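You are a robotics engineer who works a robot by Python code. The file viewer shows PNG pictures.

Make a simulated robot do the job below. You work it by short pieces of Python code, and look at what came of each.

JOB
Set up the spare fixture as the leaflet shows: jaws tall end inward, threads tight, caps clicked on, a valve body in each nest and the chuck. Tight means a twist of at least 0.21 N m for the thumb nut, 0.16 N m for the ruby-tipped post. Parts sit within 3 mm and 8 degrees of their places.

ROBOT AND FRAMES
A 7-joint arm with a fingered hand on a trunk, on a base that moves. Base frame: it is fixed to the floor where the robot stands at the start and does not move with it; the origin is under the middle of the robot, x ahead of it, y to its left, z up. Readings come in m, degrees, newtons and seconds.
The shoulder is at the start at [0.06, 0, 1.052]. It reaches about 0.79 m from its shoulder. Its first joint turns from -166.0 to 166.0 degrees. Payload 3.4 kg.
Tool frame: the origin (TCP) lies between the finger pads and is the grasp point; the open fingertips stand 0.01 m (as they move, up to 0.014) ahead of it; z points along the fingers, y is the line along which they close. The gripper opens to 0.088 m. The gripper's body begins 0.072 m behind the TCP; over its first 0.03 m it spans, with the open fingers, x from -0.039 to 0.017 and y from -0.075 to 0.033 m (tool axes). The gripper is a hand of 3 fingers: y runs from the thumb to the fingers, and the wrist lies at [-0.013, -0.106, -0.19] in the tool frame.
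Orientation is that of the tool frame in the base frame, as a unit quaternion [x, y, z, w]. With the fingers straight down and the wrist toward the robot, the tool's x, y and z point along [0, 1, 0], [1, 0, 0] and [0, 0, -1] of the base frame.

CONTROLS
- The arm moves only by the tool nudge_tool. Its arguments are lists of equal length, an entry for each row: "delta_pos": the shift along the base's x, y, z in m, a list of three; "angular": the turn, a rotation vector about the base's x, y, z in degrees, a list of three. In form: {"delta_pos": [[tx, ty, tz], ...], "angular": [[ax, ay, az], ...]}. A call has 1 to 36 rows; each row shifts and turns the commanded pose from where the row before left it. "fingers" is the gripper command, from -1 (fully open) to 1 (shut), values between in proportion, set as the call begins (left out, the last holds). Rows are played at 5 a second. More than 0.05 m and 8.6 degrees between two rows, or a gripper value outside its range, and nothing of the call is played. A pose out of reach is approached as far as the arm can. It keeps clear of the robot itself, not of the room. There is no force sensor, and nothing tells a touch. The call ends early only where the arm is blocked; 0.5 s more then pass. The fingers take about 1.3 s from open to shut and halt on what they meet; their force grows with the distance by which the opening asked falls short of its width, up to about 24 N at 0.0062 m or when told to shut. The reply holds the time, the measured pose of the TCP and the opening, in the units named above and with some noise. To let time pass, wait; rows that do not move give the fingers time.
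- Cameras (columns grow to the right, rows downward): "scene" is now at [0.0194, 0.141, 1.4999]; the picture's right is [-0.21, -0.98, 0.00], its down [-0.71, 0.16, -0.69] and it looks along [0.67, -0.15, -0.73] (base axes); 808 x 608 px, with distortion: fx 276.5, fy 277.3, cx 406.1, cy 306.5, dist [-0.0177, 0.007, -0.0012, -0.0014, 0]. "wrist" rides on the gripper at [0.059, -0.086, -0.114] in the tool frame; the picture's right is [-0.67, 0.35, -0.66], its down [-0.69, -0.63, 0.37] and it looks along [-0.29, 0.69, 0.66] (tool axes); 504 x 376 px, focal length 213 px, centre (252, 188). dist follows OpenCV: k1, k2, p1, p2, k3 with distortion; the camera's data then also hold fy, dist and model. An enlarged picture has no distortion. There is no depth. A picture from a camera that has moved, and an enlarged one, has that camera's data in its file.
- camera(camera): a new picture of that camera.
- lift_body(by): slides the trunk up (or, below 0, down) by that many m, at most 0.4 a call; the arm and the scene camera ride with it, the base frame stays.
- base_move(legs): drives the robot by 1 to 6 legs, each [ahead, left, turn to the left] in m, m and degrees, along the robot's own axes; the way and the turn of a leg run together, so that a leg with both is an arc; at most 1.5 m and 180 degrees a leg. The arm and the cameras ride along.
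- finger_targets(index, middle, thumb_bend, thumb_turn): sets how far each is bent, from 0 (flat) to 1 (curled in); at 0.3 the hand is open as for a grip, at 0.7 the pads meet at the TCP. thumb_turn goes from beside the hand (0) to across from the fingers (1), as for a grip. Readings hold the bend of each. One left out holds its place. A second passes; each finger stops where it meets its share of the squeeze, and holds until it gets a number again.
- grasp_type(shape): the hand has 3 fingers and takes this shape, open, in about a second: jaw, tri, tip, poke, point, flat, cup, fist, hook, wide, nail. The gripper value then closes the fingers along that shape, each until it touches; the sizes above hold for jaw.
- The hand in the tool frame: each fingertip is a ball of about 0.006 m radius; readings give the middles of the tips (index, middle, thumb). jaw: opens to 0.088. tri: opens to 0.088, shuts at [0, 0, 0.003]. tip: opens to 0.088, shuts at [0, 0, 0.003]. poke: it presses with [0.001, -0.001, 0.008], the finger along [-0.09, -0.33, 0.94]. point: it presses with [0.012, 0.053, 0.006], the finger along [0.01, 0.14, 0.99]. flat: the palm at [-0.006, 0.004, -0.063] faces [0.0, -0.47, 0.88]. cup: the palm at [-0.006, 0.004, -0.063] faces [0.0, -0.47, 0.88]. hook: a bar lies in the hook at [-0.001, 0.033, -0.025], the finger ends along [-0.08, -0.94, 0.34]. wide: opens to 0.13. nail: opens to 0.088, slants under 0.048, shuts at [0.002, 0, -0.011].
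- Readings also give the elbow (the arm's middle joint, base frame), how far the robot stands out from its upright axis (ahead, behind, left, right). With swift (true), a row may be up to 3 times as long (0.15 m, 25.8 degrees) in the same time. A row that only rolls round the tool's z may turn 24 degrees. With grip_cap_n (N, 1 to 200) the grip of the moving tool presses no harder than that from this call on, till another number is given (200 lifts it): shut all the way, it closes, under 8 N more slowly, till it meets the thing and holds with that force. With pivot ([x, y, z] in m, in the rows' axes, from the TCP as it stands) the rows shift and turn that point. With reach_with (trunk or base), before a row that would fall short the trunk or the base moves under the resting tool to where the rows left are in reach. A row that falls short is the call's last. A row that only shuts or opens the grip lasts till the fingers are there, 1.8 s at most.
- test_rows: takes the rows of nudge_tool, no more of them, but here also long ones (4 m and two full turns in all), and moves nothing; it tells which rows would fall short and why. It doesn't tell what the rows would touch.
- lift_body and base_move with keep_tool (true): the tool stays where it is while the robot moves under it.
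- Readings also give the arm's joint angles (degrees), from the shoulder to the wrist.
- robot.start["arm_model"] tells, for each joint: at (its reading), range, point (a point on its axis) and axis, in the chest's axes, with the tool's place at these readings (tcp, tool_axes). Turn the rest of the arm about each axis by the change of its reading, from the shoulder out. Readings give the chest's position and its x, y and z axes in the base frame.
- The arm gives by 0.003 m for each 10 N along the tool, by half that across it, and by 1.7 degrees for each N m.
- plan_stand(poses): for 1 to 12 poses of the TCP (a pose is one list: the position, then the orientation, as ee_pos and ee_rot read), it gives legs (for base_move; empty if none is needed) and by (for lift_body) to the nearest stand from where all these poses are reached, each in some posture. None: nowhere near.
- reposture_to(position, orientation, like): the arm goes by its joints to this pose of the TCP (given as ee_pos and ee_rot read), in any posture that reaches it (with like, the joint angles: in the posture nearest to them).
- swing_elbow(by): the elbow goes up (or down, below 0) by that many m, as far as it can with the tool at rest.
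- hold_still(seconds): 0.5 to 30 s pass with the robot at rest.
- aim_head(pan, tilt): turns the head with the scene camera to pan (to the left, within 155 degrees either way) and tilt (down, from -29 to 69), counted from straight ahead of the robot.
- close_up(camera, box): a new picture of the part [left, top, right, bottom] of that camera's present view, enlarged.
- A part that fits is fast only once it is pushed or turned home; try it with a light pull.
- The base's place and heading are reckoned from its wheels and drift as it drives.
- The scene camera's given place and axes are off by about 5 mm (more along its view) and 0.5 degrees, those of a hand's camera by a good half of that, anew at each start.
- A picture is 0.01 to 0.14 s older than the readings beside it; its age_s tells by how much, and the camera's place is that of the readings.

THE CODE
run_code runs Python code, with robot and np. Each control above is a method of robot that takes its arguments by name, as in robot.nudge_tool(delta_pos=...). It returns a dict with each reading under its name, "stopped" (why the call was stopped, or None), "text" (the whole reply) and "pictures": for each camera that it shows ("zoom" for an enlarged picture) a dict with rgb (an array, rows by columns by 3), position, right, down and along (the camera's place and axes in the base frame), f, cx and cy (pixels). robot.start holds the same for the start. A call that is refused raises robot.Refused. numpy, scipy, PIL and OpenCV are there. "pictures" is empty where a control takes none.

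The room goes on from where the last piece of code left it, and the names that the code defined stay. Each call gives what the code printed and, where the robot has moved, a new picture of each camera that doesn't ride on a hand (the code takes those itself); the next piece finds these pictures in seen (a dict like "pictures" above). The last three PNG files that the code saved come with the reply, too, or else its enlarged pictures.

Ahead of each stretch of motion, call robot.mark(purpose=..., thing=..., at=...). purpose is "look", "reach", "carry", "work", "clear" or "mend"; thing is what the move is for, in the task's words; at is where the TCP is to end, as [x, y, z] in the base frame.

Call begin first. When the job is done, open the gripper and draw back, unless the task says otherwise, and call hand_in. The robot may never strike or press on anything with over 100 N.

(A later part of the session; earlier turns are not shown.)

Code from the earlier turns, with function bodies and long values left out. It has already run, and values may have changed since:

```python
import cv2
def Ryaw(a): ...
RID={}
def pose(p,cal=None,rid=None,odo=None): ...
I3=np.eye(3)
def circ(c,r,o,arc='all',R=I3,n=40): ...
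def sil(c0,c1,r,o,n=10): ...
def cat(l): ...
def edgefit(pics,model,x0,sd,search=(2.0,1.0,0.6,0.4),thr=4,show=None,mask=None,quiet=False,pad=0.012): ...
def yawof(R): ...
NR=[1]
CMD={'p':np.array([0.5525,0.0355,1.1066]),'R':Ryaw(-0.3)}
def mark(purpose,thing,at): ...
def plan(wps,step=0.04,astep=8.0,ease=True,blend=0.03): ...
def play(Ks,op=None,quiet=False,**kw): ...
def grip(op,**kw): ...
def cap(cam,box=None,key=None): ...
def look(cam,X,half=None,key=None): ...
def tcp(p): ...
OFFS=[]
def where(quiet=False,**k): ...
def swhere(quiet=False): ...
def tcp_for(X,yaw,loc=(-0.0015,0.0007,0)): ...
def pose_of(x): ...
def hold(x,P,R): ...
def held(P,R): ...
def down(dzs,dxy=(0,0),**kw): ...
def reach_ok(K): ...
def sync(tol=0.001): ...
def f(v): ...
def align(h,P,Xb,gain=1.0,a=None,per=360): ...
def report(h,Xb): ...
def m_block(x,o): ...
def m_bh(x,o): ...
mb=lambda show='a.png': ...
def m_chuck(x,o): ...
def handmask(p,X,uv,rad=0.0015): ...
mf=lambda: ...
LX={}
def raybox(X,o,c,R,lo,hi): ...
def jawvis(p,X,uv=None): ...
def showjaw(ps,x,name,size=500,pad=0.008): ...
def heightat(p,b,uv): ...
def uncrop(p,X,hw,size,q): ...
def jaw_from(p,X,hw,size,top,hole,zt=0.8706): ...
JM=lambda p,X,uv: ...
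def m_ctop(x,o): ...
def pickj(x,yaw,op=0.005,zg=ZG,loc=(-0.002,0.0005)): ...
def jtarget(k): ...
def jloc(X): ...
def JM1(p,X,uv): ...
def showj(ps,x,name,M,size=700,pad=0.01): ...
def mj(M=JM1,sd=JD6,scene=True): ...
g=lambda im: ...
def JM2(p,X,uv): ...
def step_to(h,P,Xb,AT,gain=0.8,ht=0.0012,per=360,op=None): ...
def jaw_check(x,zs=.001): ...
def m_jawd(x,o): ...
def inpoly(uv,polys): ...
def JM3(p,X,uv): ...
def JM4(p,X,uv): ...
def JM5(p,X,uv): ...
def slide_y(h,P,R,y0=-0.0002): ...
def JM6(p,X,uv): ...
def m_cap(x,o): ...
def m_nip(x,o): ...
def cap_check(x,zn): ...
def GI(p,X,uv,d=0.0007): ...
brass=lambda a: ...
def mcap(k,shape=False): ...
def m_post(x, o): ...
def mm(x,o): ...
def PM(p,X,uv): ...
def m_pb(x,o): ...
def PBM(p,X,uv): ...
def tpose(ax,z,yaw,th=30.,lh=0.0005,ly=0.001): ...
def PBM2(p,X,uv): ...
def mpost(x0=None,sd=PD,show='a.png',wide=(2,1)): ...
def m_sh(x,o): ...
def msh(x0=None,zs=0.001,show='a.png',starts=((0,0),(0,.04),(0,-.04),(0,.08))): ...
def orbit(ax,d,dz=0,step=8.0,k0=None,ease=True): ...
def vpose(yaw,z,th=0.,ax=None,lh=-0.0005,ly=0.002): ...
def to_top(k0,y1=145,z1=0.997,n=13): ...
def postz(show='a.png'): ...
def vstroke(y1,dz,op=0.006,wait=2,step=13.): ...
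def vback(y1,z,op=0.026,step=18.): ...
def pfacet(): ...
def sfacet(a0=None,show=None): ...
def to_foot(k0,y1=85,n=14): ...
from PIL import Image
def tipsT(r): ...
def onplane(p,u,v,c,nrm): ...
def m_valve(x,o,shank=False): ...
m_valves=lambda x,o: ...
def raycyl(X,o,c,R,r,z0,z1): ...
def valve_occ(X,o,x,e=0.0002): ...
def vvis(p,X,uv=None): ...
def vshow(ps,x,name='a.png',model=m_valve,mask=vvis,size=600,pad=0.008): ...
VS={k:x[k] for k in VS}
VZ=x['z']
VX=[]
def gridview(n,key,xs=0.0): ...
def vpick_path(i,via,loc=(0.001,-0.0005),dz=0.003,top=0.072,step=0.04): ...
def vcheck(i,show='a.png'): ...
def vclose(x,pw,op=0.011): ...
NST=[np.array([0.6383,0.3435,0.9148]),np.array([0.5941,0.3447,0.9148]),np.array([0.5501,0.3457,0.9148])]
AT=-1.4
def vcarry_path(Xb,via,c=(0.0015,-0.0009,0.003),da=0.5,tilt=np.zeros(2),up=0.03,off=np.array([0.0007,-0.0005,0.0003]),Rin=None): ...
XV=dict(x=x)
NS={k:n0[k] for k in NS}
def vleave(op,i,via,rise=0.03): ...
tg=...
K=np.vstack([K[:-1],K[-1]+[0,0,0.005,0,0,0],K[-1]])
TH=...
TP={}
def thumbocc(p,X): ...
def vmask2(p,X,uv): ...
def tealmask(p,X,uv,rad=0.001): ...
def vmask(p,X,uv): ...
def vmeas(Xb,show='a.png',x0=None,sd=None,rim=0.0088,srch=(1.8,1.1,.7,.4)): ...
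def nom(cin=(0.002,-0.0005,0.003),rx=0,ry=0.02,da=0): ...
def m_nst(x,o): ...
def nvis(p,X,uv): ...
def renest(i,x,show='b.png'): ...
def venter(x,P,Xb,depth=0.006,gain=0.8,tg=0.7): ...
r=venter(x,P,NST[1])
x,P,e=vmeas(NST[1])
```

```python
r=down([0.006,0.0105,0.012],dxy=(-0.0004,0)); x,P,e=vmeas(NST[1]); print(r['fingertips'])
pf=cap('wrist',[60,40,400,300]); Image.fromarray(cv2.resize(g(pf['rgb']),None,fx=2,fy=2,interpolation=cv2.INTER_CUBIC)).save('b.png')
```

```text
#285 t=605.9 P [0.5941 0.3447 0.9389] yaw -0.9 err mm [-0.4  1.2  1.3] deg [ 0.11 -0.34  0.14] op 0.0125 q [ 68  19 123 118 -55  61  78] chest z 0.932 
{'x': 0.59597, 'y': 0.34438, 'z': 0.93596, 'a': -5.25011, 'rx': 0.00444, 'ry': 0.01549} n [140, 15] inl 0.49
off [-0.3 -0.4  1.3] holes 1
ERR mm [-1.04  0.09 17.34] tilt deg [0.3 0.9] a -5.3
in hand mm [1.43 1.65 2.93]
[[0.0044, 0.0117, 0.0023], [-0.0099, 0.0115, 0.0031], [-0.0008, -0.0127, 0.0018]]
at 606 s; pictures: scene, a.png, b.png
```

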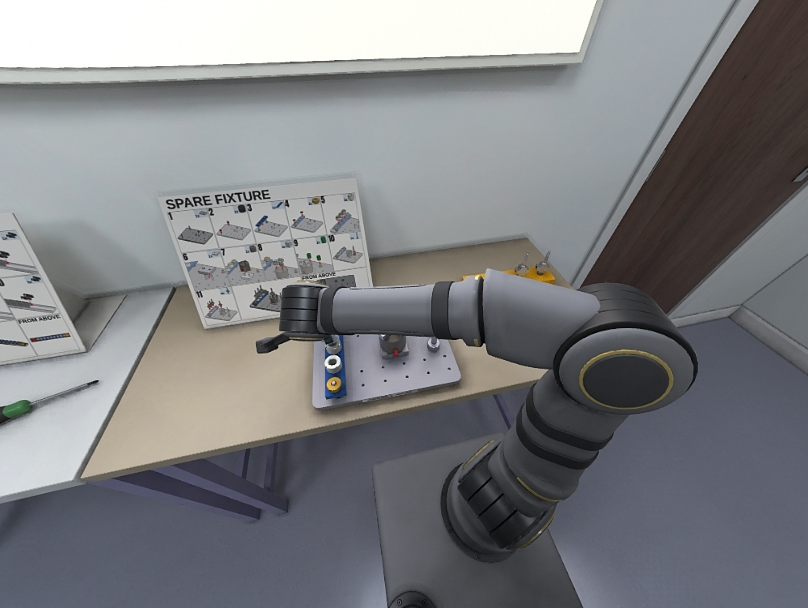

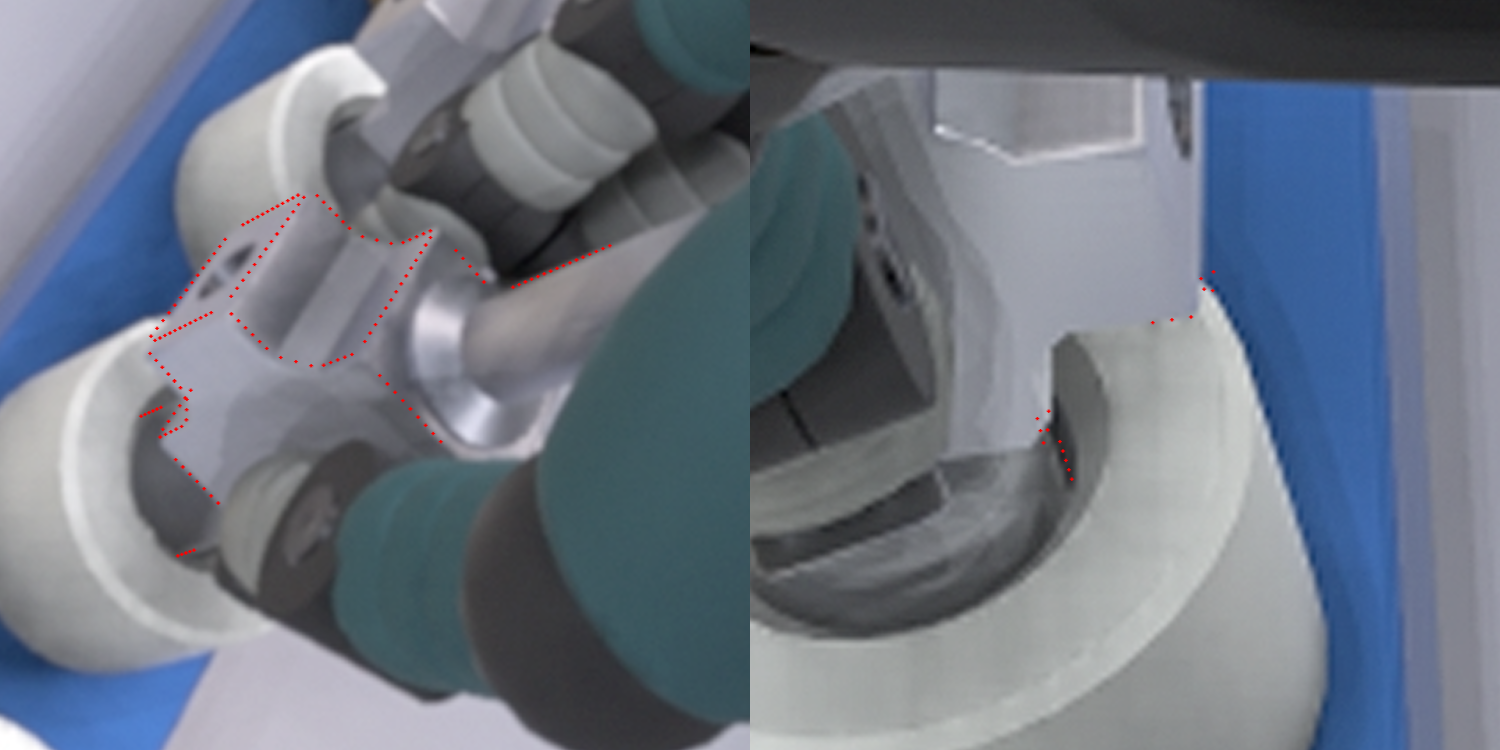

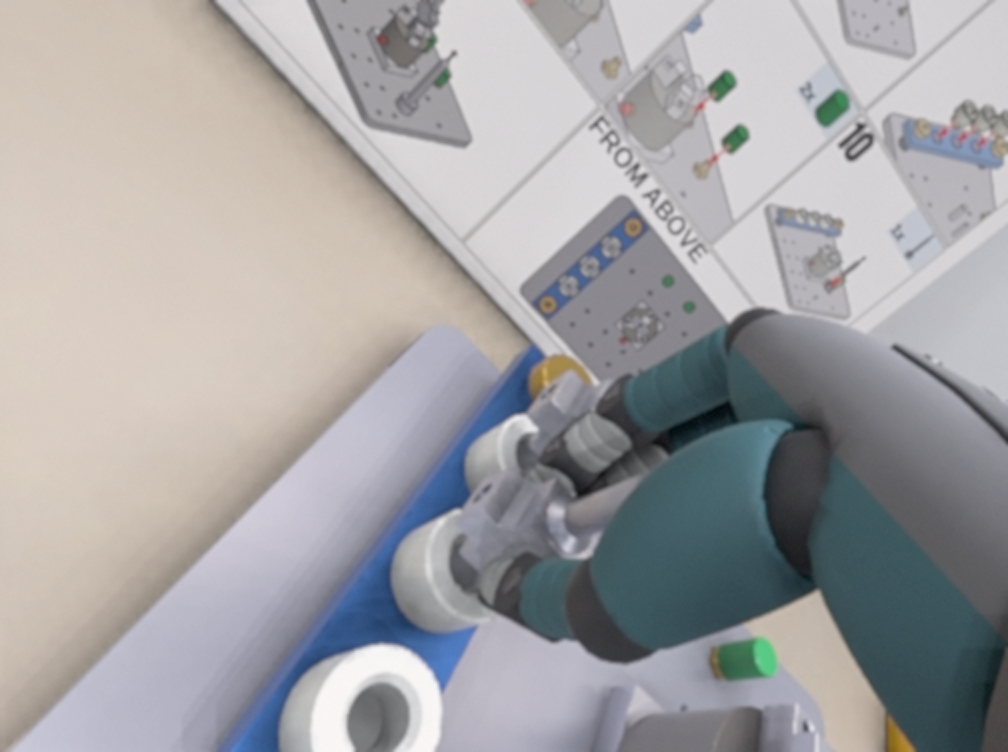

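```python
def vleave(op,i,via,rise=0.03):
    p0=CMD['p'].copy(); mark('clear','valve body',p0+[0,-0.005,0.055])
    k=np.r_[p0+[0,0,0.001],CMD['yaw'],CMD['tilt']]; play(np.array([k,k]),op=op,quiet=True); sync()
    p0=CMD['p'].copy(); K0=np.array([np.r_[p0+[0,-0.001,z],CMD['yaw'],CMD['tilt']] for z in(0.008,)])
    sv=dict(CMD); CMD['p']=K0[-1][:3].copy(); y0=CMD['yaw']; ya=VX[i]['a']; n=len(via)
    w=[(p0+[0,-0.008,rise+0.03],y0,CMD['tilt'])]+[(np.array(v),y0+(ya-y0)*(j+1)/(n+1),np.zeros(2)) for j,v in enumerate(via)]
    K,tg=vpick_path(i,w); CMD.update(sv); return np.vstack([K0,K]),tg
def vpick_path(i,via,loc=(0.0012,-0.0005),dz=0.003,top=0.072,step=0.04):
    v=VX[i]; yaw=v['a']; tg=tcp_for([v['x'],v['y'],VZ+dz],yaw,(loc[0],loc[1],0)); q=tg-np.array([0.0015,-0.0005,0.0003])
    xh=Ryaw(yaw)[:2,0]; last=via[-1]
    w=list(via)+[(q+np.r_[0.012*xh,top],yaw+np.clip(last[1]-yaw,-1,1),np.zeros(2)),(q+[0,0,0.035],yaw,np.zeros(2)),(q+[0,0,0.012],yaw,np.zeros(2))]
    K=plan(w,step=step,astep=8.2,blend=0.03); K=np.vstack([K,np.r_[q+[0,0,0.003],yaw,0,0],np.r_[q,yaw,0,0]]); return K,tg
def vcheck(i,show='a.png'):
    v=VX[i]; pw=look('wrist',[v['x'],v['y'],VZ+0.006],half=80,key='wVp%d_%d'%(i,NR[0])); P,R=tcp(pw); TP.update(P=P,R=R)
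    x=edgefit([pw],m_valve,dict(v,rx=0,ry=0),dict(x=.0015,y=.0015,z=.001,a=1,rx=.005,ry=.005),search=(2.5,1.5,.8,.5),thr=2,mask=vmask)
    print('valve in tool mm',np.round(R.T@(pose_of(x)[0]-P)*1e3,2),'a-yaw %.1f'%(x['a']-yawof(R)))
    vshow([pw],x,show,mask=vmask,size=700,pad=0.02); return x,pw
def vfinal(Xs,zs,show='b.png',half=24):
    swhere(True); out=[]; tl=[]
    for X,z in zip(Xs,zs):
        ps=look('scene',[X[0],X[1],z+0.014],half=half)
        xs=edgefit([ps],m_valve,dict(VS,x=X[0],y=X[1],z=z,a=AT,rx=0,ry=0),dict(x=.0001,y=.0005,z=.002,a=5,rx=.03,ry=.03),search=(1.8,1.1,.7,.4),thr=2,mask=vvis); out.append(xs)
        vshow([ps],xs,show,size=600,pad=0.02); tl.append(np.array(Image.open(show)))
    Image.fromarray(np.hstack(tl)).save(show); return out
K,tg=vleave(0.026,2,[(0.605,0.275,1.012),(0.67,0.185,1.012),(0.718,0.0,1.0)]); print(np.round(K,4))
if reach_ok(K):
    mark('reach','valve body',tg); r=play(K); sync(); x,pw=vcheck(2); print(r['fingertips'])
    vfinal(NST[:2],[0.9362]*2)
```

```text
[[ 0.5945  0.3424  0.9466 -0.9989 -0.8023 -0.4257]
 [ 0.5945  0.3398  0.9659 -0.9989 -0.8023 -0.4257]
 [ 0.5967  0.323   0.999  -1.1946 -0.6327 -0.3357]
 [ 0.6043  0.2863  1.009  -1.7404 -0.1798 -0.0954]
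 [ 0.6218  0.2518  1.012  -2.1629 -0.0013 -0.0007]
 [ 0.6446  0.2201  1.012  -2.489   0.      0.    ]
 [ 0.6657  0.1874  1.0116 -2.7963  0.      0.    ]
 [ 0.6789  0.1508  1.0098 -3.0214  0.      0.    ]
 [ 0.6887  0.1131  1.0073 -3.21    0.      0.    ]
 [ 0.6984  0.0754  1.0049 -3.3986  0.      0.    ]
 [ 0.7082  0.0377  1.0024 -3.5872  0.      0.    ]
 [ 0.717  -0.0001  0.9991 -3.7398  0.      0.    ]
 [ 0.7226 -0.0382  0.9928 -3.776   0.      0.    ]
 [ 0.7273 -0.0762  0.9856 -3.776   0.      0.    ]
 [ 0.7319 -0.1143  0.9785 -3.776   0.      0.    ]
 [ 0.7359 -0.1505  0.9659 -3.929   0.      0.    ]
 [ 0.7357 -0.1649  0.9306 -4.6621  0.      0.    ]
 [ 0.7357 -0.1654  0.9111 -4.7017  0.      0.    ]
 [ 0.7357 -0.1654  0.9021 -4.7017  0.      0.    ]
 [ 0.7357 -0.1654  0.8991 -4.7017  0.      0.    ]]
#287 t=611.7 P [ 0.7372 -0.1653  0.8987] yaw -4.8 err mm [ 1.5  0.1 -0.4] deg [-0.1  -0.5  -0.14] op 0.0242 q [ 86  72  99  81 -74  64   2] chest z 0.9306 
{'x': 0.73896, 'y': -0.16536, 'z': 0.89462, 'a': -4.29995, 'rx': 0.05728, 'ry': 0.06503} n [139] inl 0.59
valve in tool mm [0.23 1.57 5.56] a-yaw 0.4
[[0.0051, 0.0178, 0.003], [-0.0097, 0.0186, 0.0028], [-0.0002, -0.0194, 0.0034]]
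{'x': 0.64064, 'y': 0.34322, 'z': 0.93368, 'a': -2.89348, 'rx': -0.00417, 'ry': 0.01286} n [278] inl 0.63
{'x': 0.59877, 'y': 0.34563, 'z': 0.9319, 'a': -4.17506, 'rx': -0.00597, 'ry': 0.01607} n [294] inl 0.72
at 612 s; pictures: scene, a.png, b.png
```

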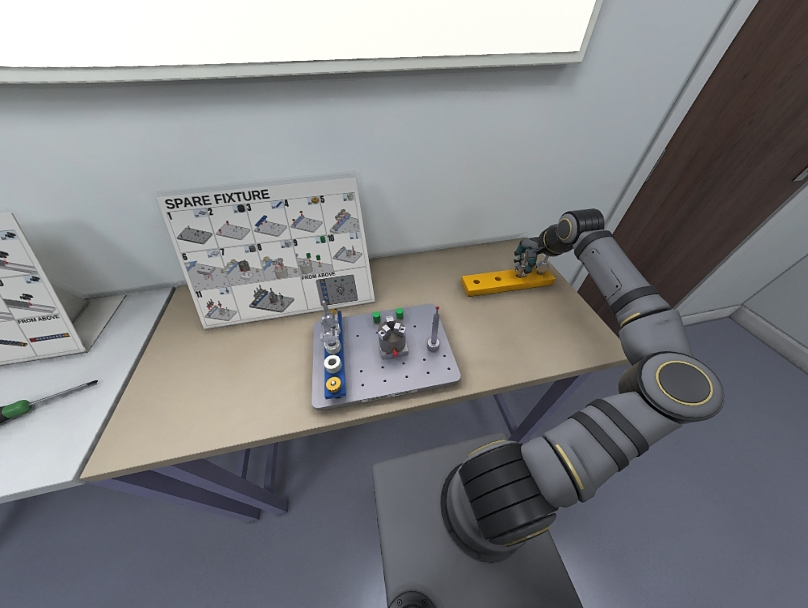

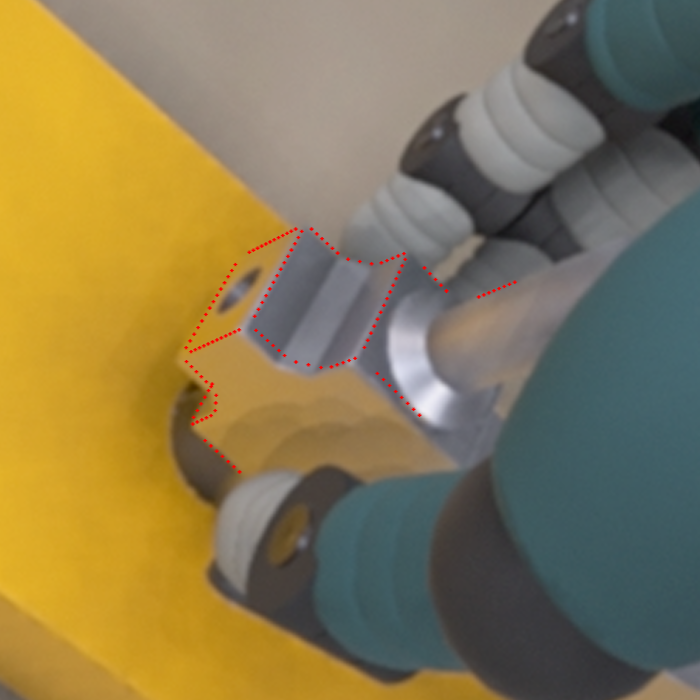

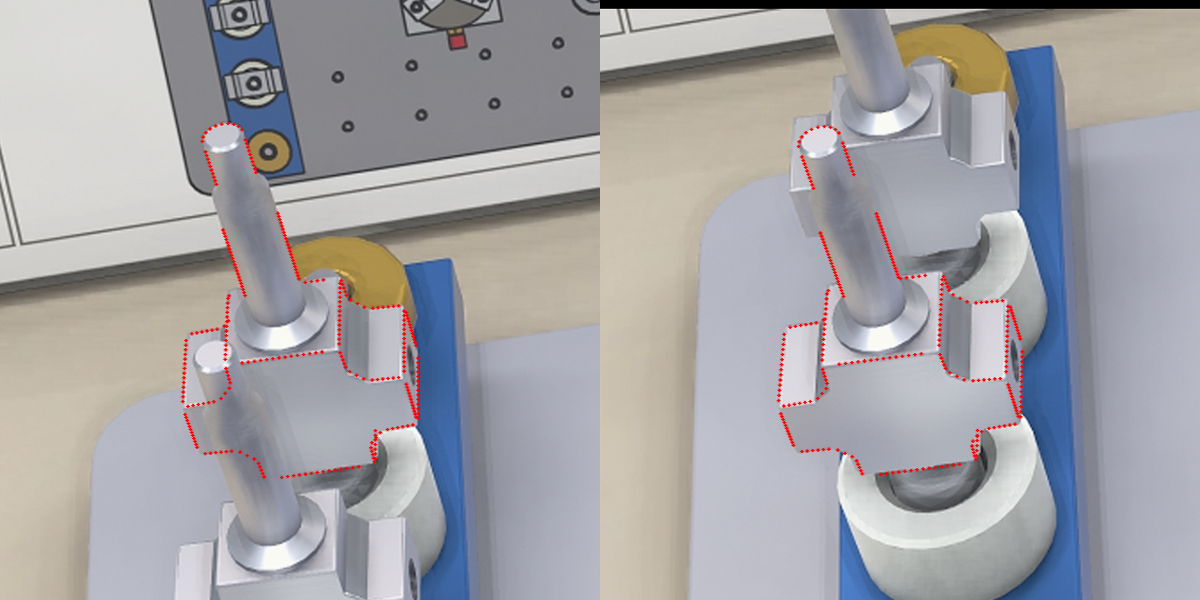

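```python
def vcheck(i,show='a.png'):
    v=VX[i]; pw=look('wrist',[v['x'],v['y'],VZ+0.006],half=80,key='wVp%d_%d'%(i,NR[0])); P,R=tcp(pw); TP.update(P=P,R=R)
    x=edgefit([pw],m_valve,dict(v,rx=0,ry=0),dict(x=.003,y=.003),search=(2.5,1.5,.8,.5),thr=2,mask=vmask)
    print('valve in tool mm',np.round(R.T@(pose_of(x)[0]-P)*1e3,2),'a-yaw %.1f'%(x['a']-yawof(R)))
    vshow([pw],x,show,mask=vmask,size=700,pad=0.02); return x,pw
x,pw=vcheck(2)
swhere(True); ps=look('scene',[VX[2]['x'],VX[2]['y'],VZ+0.01],half=16)
xs=edgefit([ps],m_valve,dict(VX[2],h=VS['h']),dict(x=.001,y=.001,a=3,rx=.03,ry=.04),search=(1.5,.8,.5),thr=2,mask=vmask)
vshow([ps],xs,'b.png',mask=vmask,size=700,pad=0.015)
```

```text
{'x': 0.73761, 'y': -0.16458} n [143] inl 0.62
valve in tool mm [0.89 0.17 3.76] a-yaw -0.0
{'x': 0.73669, 'y': -0.16466, 'a': -4.56885, 'rx': -0.00114, 'ry': 0.0042} n [164] inl 0.62
at 612 s; pictures: a.png, b.png
```

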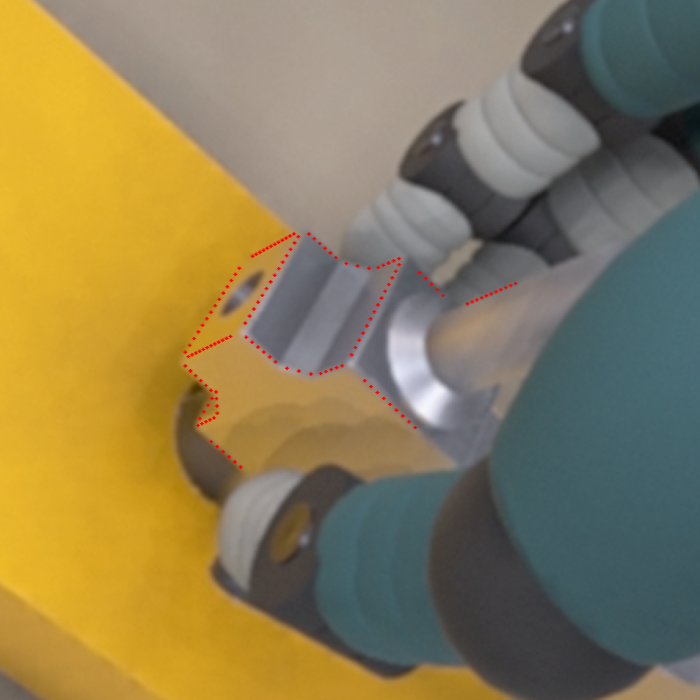

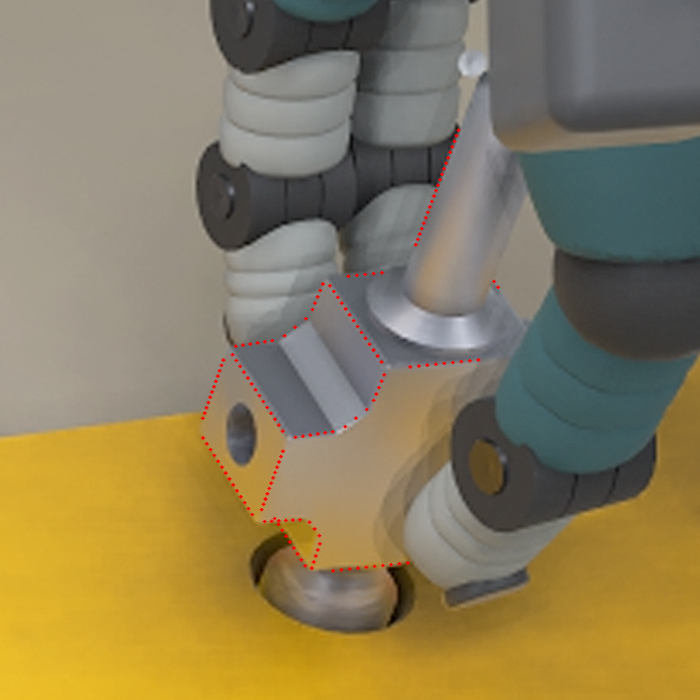

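```python
k=np.r_[CMD['p'],CMD['yaw'],CMD['tilt']]; r=grip(0.011); print(r['fingertips'])
def vinhand(i):
    v=VX[i]; swhere(True); ps=look('scene',[v['x'],v['y'],VZ+0.01],half=16); pw=look('wrist',[v['x'],v['y'],VZ+0.006],half=80); P,R=tcp(pw); TP.update(P=P,R=R)
    x=dict(v,h=VS['h'],rx=0,ry=0)
    for it in range(3):
        xs=edgefit([ps] if it==0 else [pw,ps],m_valve,x,dict(x=.001,y=.001,a=3,rx=.04,ry=.04),search=(1.5,.8,.5),thr=2,mask=vmask,quiet=it<2)
        xw=edgefit([pw],m_valve,xs,dict(x=.002,y=.002),search=(2,1,.5),thr=2,mask=vmask,quiet=True)
        RID[pw['rid']]=RID.get(pw['rid'],np.zeros(6))+np.r_[xs['x']-xw['x'],xs['y']-xw['y'],0,0,0,0]; P,R=tcp(pw); TP.update(P=P,R=R); x=xs
    vshow([pw,ps],x,'a.png',mask=vmask,size=700,pad=0.015); hold(x,P,R); print('a-yaw %.1f'%(x['a']-yawof(R)),'tilt',np.round(np.degrees([x['rx'],x['ry']]),1)); return x
x=vinhand(2)
```

```text
#288 t=613.2 P [ 0.7377 -0.1656  0.8984] yaw -4.7 err mm [ 2.  -0.3 -0.7] deg [ 0.04 -0.32 -0.04] op 0.0127 q [ 86  72  99  80 -74  64   2] chest z 0.9306 
[[0.0051, 0.0117, 0.0025], [-0.0092, 0.0115, 0.0031], [0.0003, -0.0108, 0.0024]]
{'x': 0.73908, 'y': -0.16519, 'a': -4.93395, 'rx': 0.01097, 'ry': 0.06072} n [150, 170] inl 0.62
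in hand mm [1.07 1.87 3.45]
a-yaw -0.3 tilt [0.6 3.5]
at 613 s; pictures: scene, a.png
```

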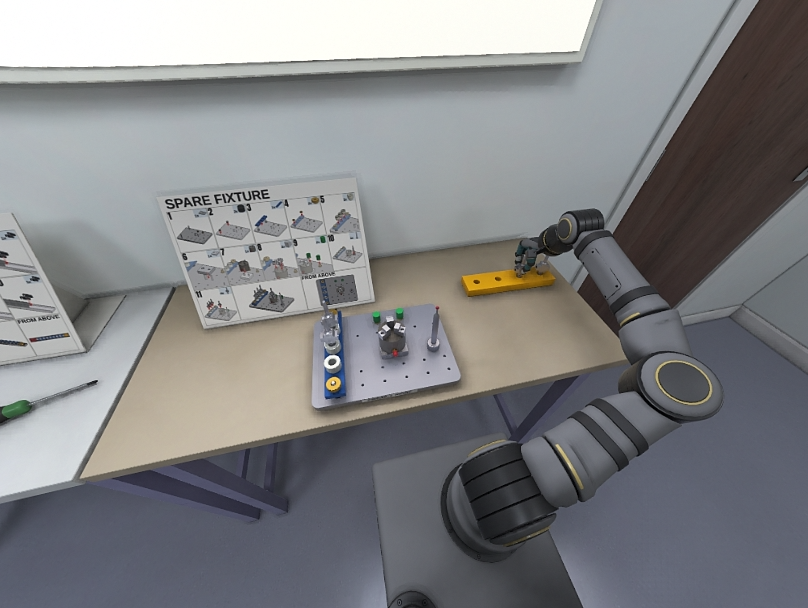

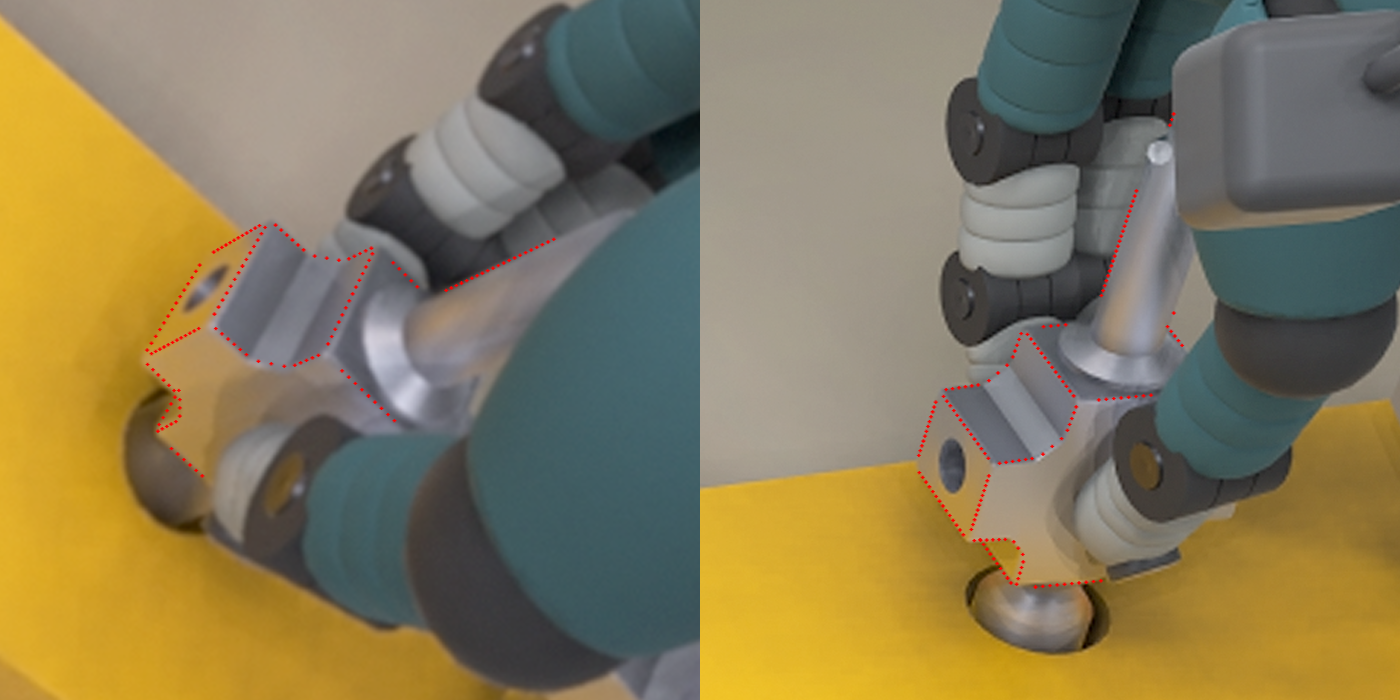

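```python
K,tg=vcarry_path(NST[2]+[0,0,0.005],[(0.715,0.02,1.0),(0.66,0.175,1.012),(0.553,0.275,1.008)],c=(0.0012,0.0008,0.003),da=-1.0,tilt=np.array([0.0,-0.5]),off=np.array([-0.0005,0.0,0.0]),up=0.028)
K=np.vstack([K[:-1],K[-1]+[0,0,0.005,0,0,0],K[-1]]); print(np.round(K,4))
if reach_ok(K):
    mark('carry','valve body',tg); r=play(K); sync(); print(r['fingertips'])
    x,P,e=vmeas(NST[2],x0=nom((0.0012,0.0008,0.003),da=-0.5),srch=(2.5,1.8,1.1,.7,.4))
```

```text
[[ 0.7357 -0.1654  0.9041 -4.7017  0.      0.    ]
 [ 0.7357 -0.1654  0.9151 -4.7017  0.      0.    ]
 [ 0.7357 -0.1654  0.9346 -4.7017  0.      0.    ]
 [ 0.7334 -0.1445  0.9632 -4.563   0.     -0.0161]
 [ 0.7291 -0.1068  0.972  -4.3131  0.     -0.0452]
 [ 0.7249 -0.069   0.9804 -4.0623  0.     -0.0743]
 [ 0.7207 -0.0311  0.9887 -3.8116  0.     -0.1035]
 [ 0.7159  0.0067  0.9967 -3.558   0.     -0.1329]
 [ 0.7064  0.044   1.0018 -3.2815  0.     -0.1651]
 [ 0.6935  0.0807  1.0047 -2.9914  0.     -0.1988]
 [ 0.6805  0.1173  1.0075 -2.7011  0.     -0.2325]
 [ 0.6672  0.1538  1.0103 -2.4096  0.     -0.2664]
 [ 0.6466  0.1866  1.0114 -2.0947  0.     -0.303 ]
 [ 0.6186  0.2137  1.0105 -1.768   0.     -0.341 ]
 [ 0.5901  0.2403  1.0094 -1.4412  0.     -0.379 ]
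 [ 0.5631  0.2681  1.0075 -1.1033  0.     -0.4183]
 [ 0.5517  0.3036  0.9987 -0.7075  0.     -0.4643]
 [ 0.5502  0.3363  0.979  -0.4044  0.     -0.4995]
 [ 0.5499  0.3443  0.9663 -0.4     0.     -0.5   ]
 [ 0.5499  0.3443  0.9613 -0.4     0.     -0.5   ]]
#289 t=617.8 P [0.5488 0.3452 0.9621] yaw -0.5 err mm [-1.1  0.9  0.8] deg [ 0.04 -0.23 -0.14] op 0.013 q [ 68  27 134 120 -58  72  83] chest z 0.9327 
[[0.0051, 0.0117, 0.0025], [-0.0091, 0.0125, 0.0033], [-0.0003, -0.0122, 0.0022]]
{'x': 0.5504, 'y': 0.34693, 'z': 0.95981, 'a': 1.73432, 'rx': 0.00227, 'ry': 0.05085} n [193, 0] inl 0.65
code13:87: RuntimeWarning: Mean of empty slice.
  c=cp(p); X=fn(c['position']); uv=PJ(p,X); m=pad*p['f']/np.linalg.norm(X.mean(0)-c['position'])
numpy/_core/_methods.py:136: RuntimeWarning: invalid value encountered in divide
  ret = um.true_divide(
Traceback (most recent call last):
  File "code264", line 5, in <module>
    x,P,e=vmeas(NST[2],x0=nom((0.0012,0.0008,0.003),da=-0.5),srch=(2.5,1.8,1.1,.7,.4))
          ~~~~~^^^^^^^^^^^^^^^^^^^^^^^^^^^^^^^^^^^^^^^^^^^^^^^^^^^^^^^^^^^^^^^^^^^^^^^
  File "code257", line 16, in vmeas
    vshow([pw,ps],x,show,model=m_valves,mask=mk,size=750,pad=0.012); TP.update(pw=pw,ps=ps,mk=mk)
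    ~~~~~^^^^^^^^^^^^^^^^^^^^^^^^^^^^^^^^^^^^^^^^^^^^^^^^^^^^^^^^^^
  File "code242", line 28, in vshow
    overlay(ps,fn,name,size=size,pad=pad)
    ~~~~~~~^^^^^^^^^^^^^^^^^^^^^^^^^^^^^^
  File "code13", line 88, in overlay
    lo=uv.min(0)-m;hi=uv.max(0)+m;ce=(lo+hi)/2;k=size/(hi-lo).max()
       ~~~~~~^^^
ValueError: zero-size array to reduction operation minimum which has no identity
at 618 s; pictures: scene, 2474_zoom.png, 2476_zoom.png, 2478_zoom.png
```

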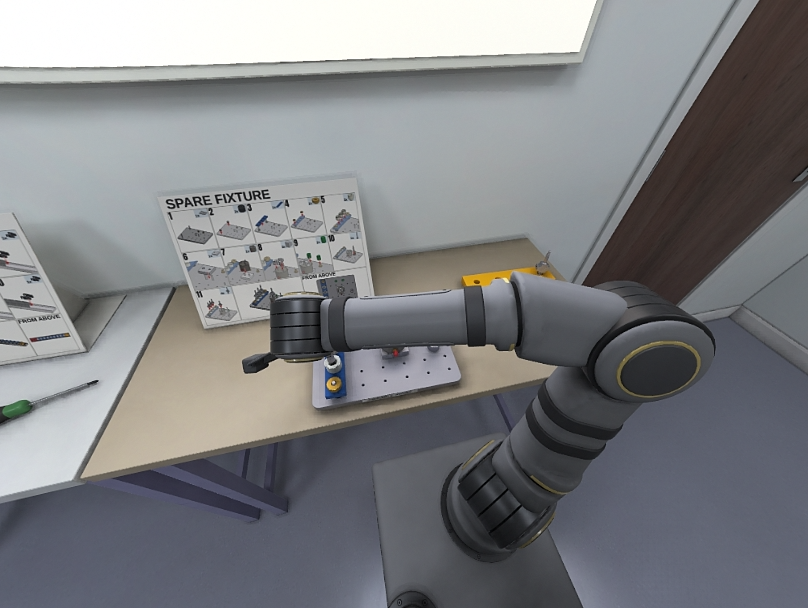

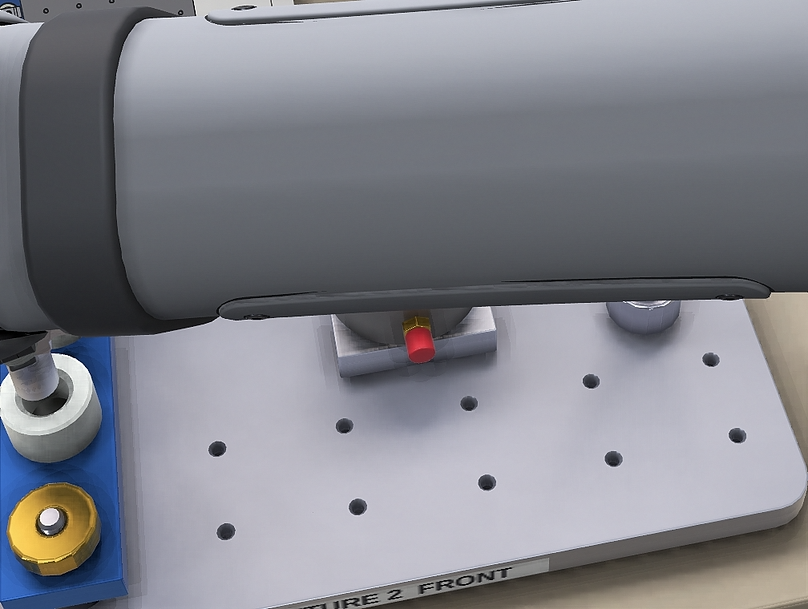

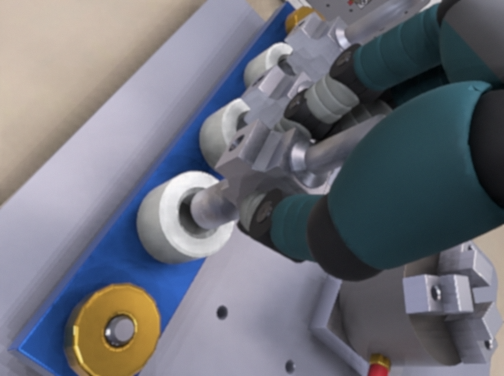

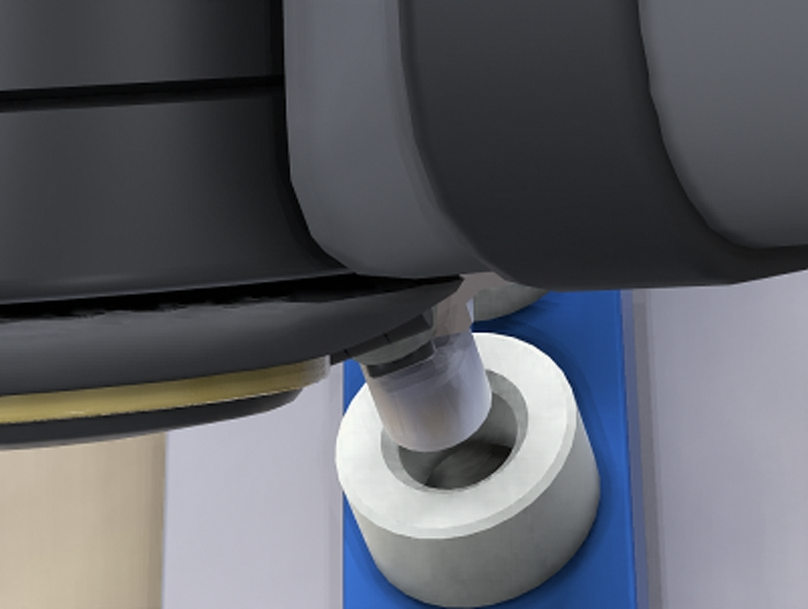

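```python
SZ=[-0.026]
def vmask2(p,X,uv):
    x=LX['x']; c,Rp=pose_of(x); L=(X-c)@Rp
    if p['cam']=='scene': return (vvis(p,X)&(L[:,2]<-0.026))|(vmask(p,X,uv)&(L[:,2]<SZ[0]))
    return vmask(p,X,uv)
x,P,e=vmeas(NST[2],x0=nom((0.0012,0.0008,0.003),da=-0.5,ry=0.04),srch=(2.5,1.8,1.1,.7,.4))
x,P,e=renest(2,x)
```

```text
{'x': 0.5504, 'y': 0.34695, 'z': 0.95983, 'a': 1.72607, 'rx': 0.0007, 'ry': 0.04855} n [193, 50] inl 0.71
off [-0.7  1.   1.3] holes 5
ERR mm [ 1.68 -1.47 -6.57] tilt deg [0.  2.8] a 1.7
in hand mm [1.69 1.22 2.79]
{'x': 0.54958, 'y': 0.34614} n [82] inl 0.87
{'x': 0.54988, 'y': 0.34623} n [77] inl 0.55
{'x': 0.54988, 'y': 0.34699, 'z': 0.96025, 'a': 1.76126, 'rx': -0.00297, 'ry': 0.04185} n [192, 50] inl 0.68
wrist shift [-0.3  -0.09]
ERR mm [ 1.32 -0.73 -6.98] tilt deg [-0.2  2.4] a 1.8
in hand mm [1.81 1.   2.36]
at 618 s; pictures: a.png, b.png
```

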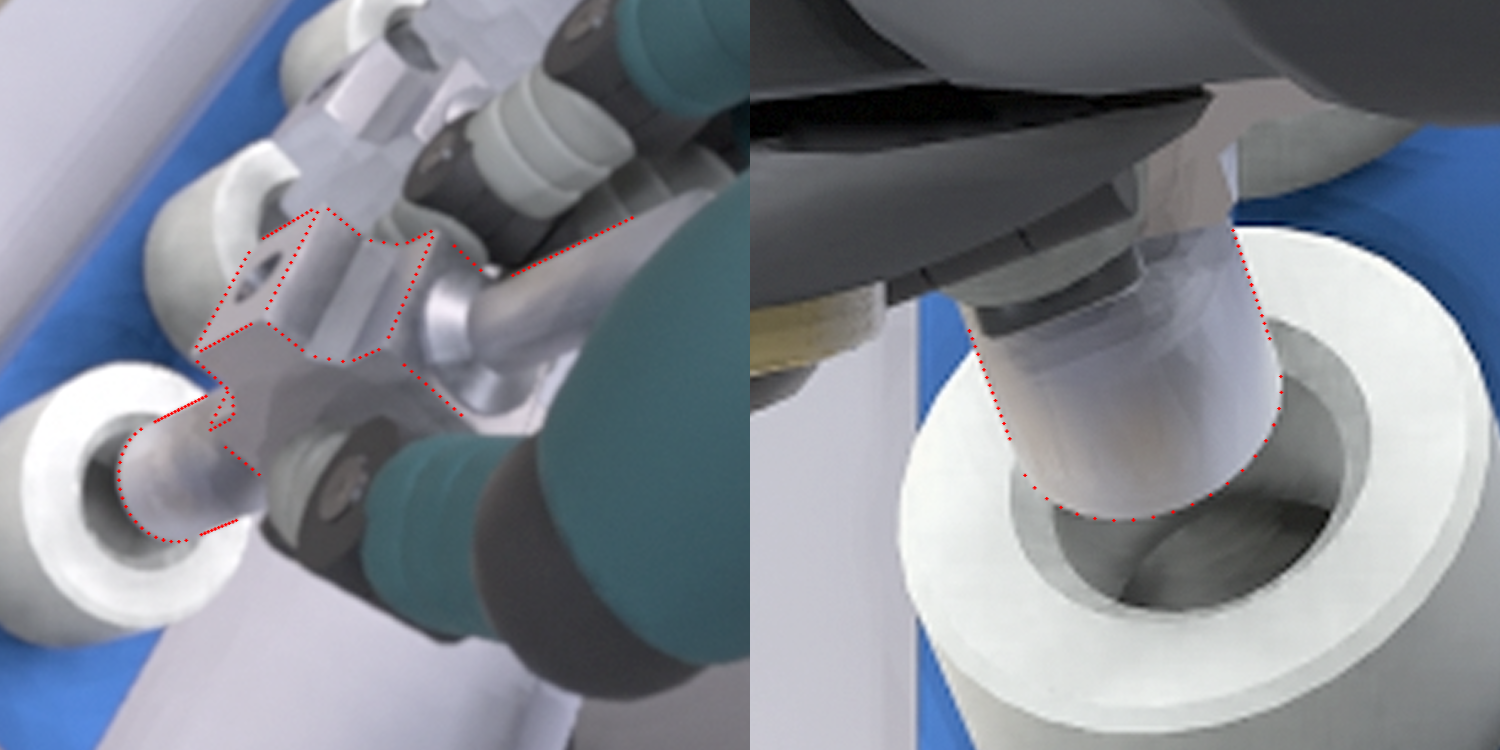

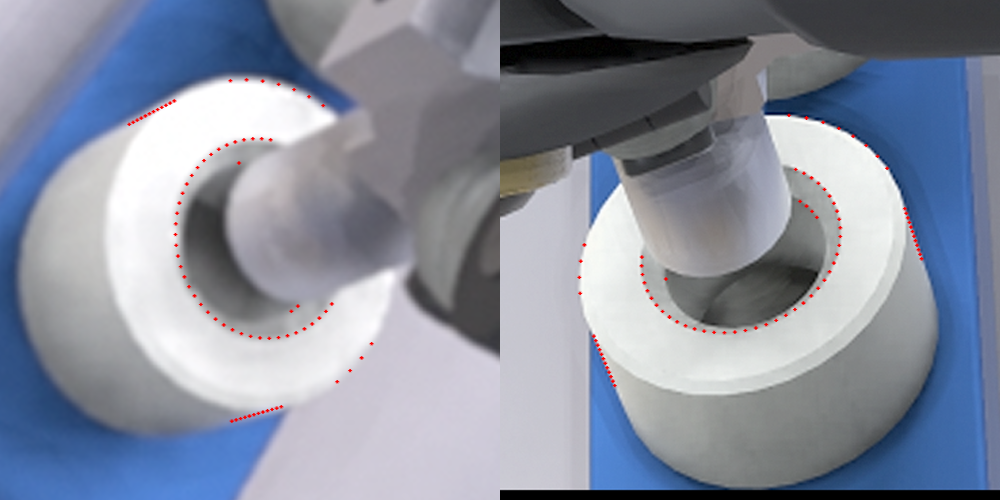

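```python
mark('carry','valve body',NST[2]+[0,0,0.024]); r=venter(dict(x,a=-0.2),P,NST[2]); x,P,e=vmeas(NST[2]); print(r['fingertips'])
```

```text
align d mm [ 0.08 -0.83 -6.99] tilt [ 0.12 -1.68] dyaw -1.20
#290 t=619.1 P [0.5494 0.3451 0.9469] yaw -1.4 err mm [-0.5  1.5 -1.4] deg [-0.04 -0.43  0.16] op 0.0137 q [ 65  29 132 124 -62  72  88] chest z 0.9325 
{'x': 0.55153, 'y': 0.34554, 'z': 0.94543, 'a': -1.78179, 'rx': -0.01097, 'ry': 0.01377} n [184, 29] inl 0.58
off [ 0.1 -0.   0. ] holes 4
ERR mm [-1.42  1.02  7.87] tilt deg [-0.6  0.8] a -1.8
in hand mm [1.97 1.36 2.98]
[[0.0051, 0.0117, 0.0025], [-0.0087, 0.0121, 0.0024], [0.0001, -0.0119, 0.0023]]
at 619 s; pictures: scene, a.png
```

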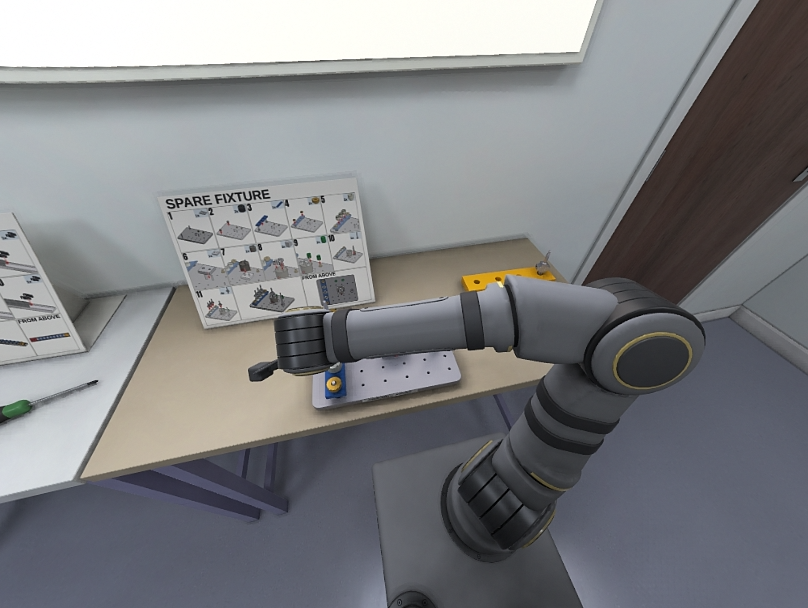

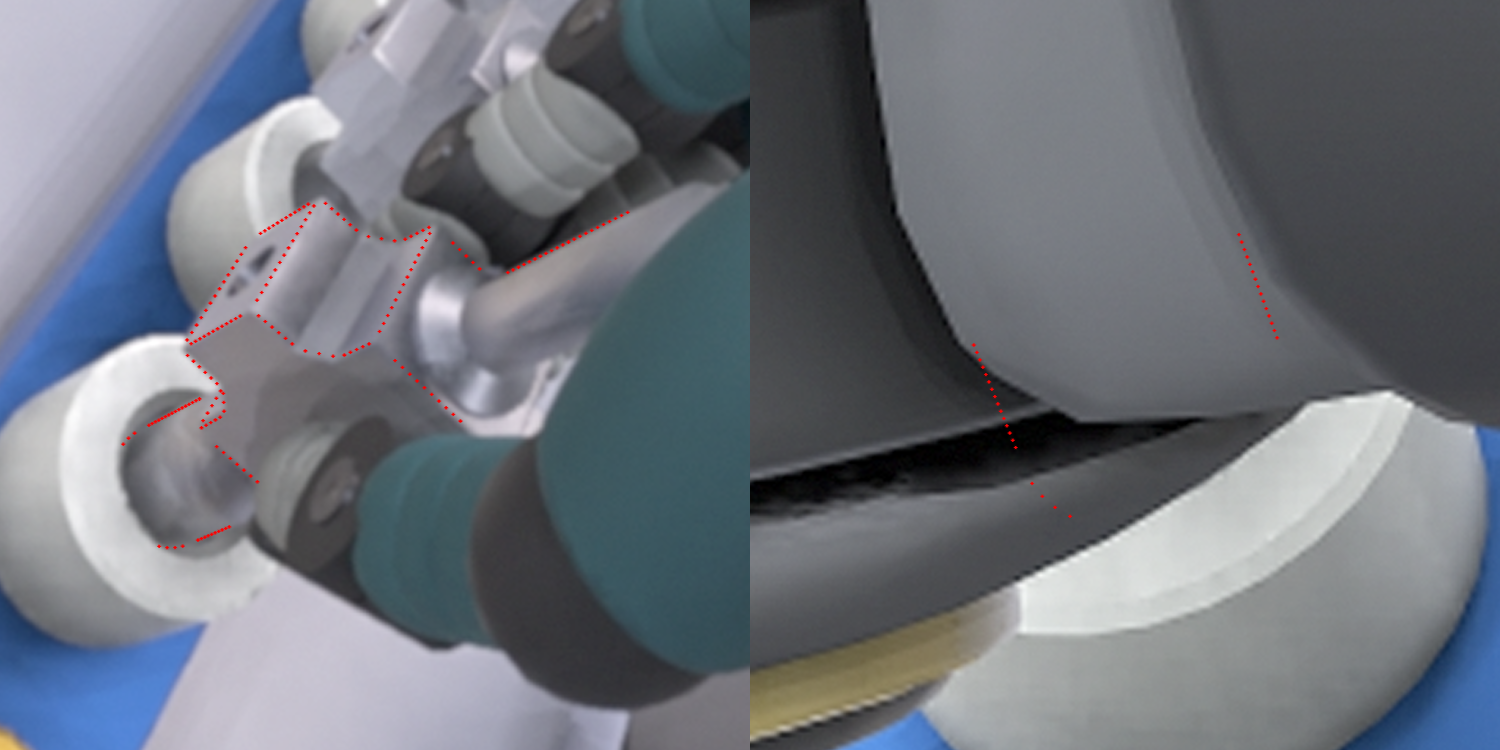

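```python
r=down([0.006,0.010,0.0115],dxy=(-0.0003,0.0002))
def vmask2(p,X,uv):
    x=LX['x']; c,Rp=pose_of(x); L=(X-c)@Rp
    if p['cam']=='scene': return (vvis(p,X)&(L[:,2]<-0.026))|(vmask(p,X,uv)&(L[:,2]<SZ[0]))
    return vmask(p,X,uv)
P,R,off=where(); TP.update(P=P,R=R); h=held(P,R); pw=look('wrist',pose_of(h)[0]-[0,0,0.01],half=70)
x=edgefit([pw],m_valve,dict(h,x=NST[2][0]+0.0003,y=NST[2][1]),dict(y=.001,z=.002,a=3,rx=.03,ry=.03),search=(1.8,1.1,.7,.4),thr=2,mask=vmask)
vshow([pw],x,mask=vmask,size=800,pad=0.02); report(x,NST[2]); hold(x,P,R); print(r['fingertips'])
```

```text
#291 t=620.0 P [0.5504 0.3435 0.9381] yaw -1.4 err mm [ 0.8 -0.3  1.3] deg [ 0.03 -0.34  0.16] op 0.0133 q [ 65  28 131 125 -63  70  90] chest z 0.9326 
w291 holes 4 med 0.03 corr [-0.69  0.3   0.25] [-0.08  0.07  0.01]
tcp [0.5499 0.3431 0.9385] off mm [ 0.26 -0.76  1.71] deg [ 0.01 -0.39  0.18]
{'y': 0.34567, 'z': 0.93661, 'a': -7.66263, 'rx': -0.05086, 'ry': -0.06434} n [135] inl 0.49
ERR mm [-2.79  2.44 16.56] tilt deg [-2.9 -3.7] a -7.7
in hand mm [ 2.58 -0.16  1.91]
[[0.0051, 0.0117, 0.0025], [-0.0087, 0.0121, 0.0024], [0.0001, -0.0119, 0.0023]]
at 620 s; pictures: scene, a.png
```

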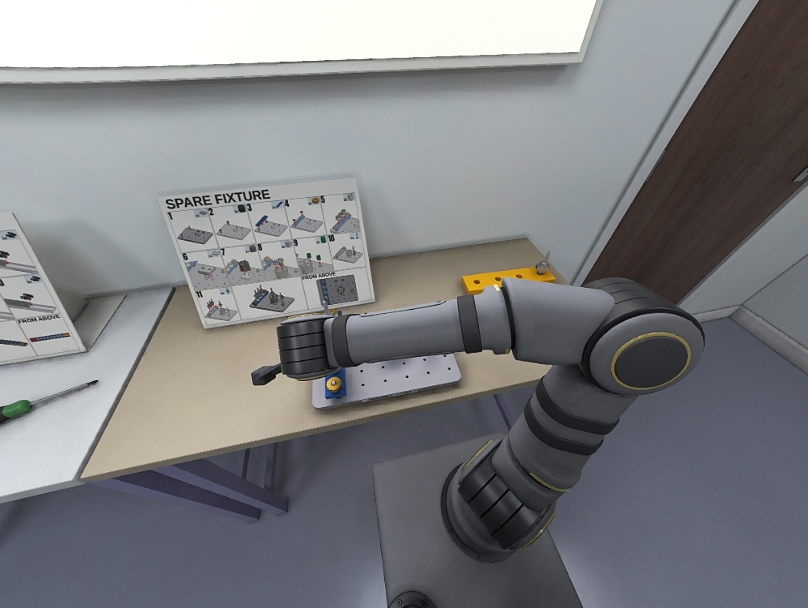

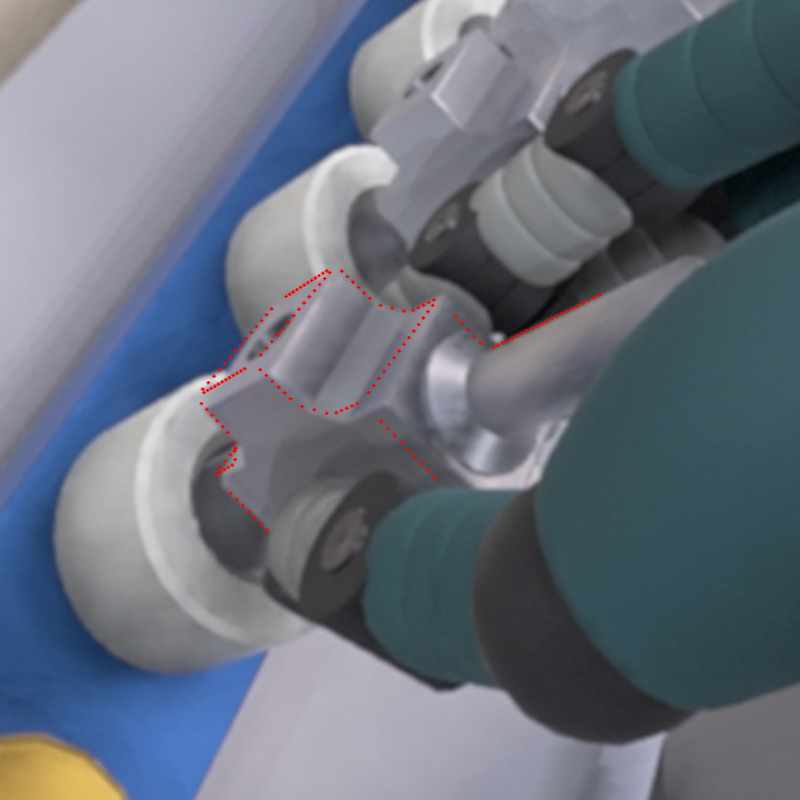

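```python
for a0 in(-7,-3,0,3):
    x=edgefit([pw],m_valve,dict(VS,x=NST[2][0]+0.0008,y=NST[2][1]-0.0003,z=0.9362,a=a0,rx=0,ry=0.005),dict(x=.001,y=.001,a=3),search=(1.1,.7,.4),thr=2,mask=vmask)
vshow([pw],x,mask=vmask,size=800,pad=0.012)
```

```text
{'x': 0.55083, 'y': 0.34536, 'a': -8.36776} n [140] inl 0.42
{'x': 0.55126, 'y': 0.34507, 'a': -0.77384} n [143] inl 0.55
{'x': 0.55126, 'y': 0.34507, 'a': -0.7719} n [143] inl 0.55
{'x': 0.55126, 'y': 0.34507, 'a': -0.75079} n [143] inl 0.54
at 620 s; pictures: a.png
```

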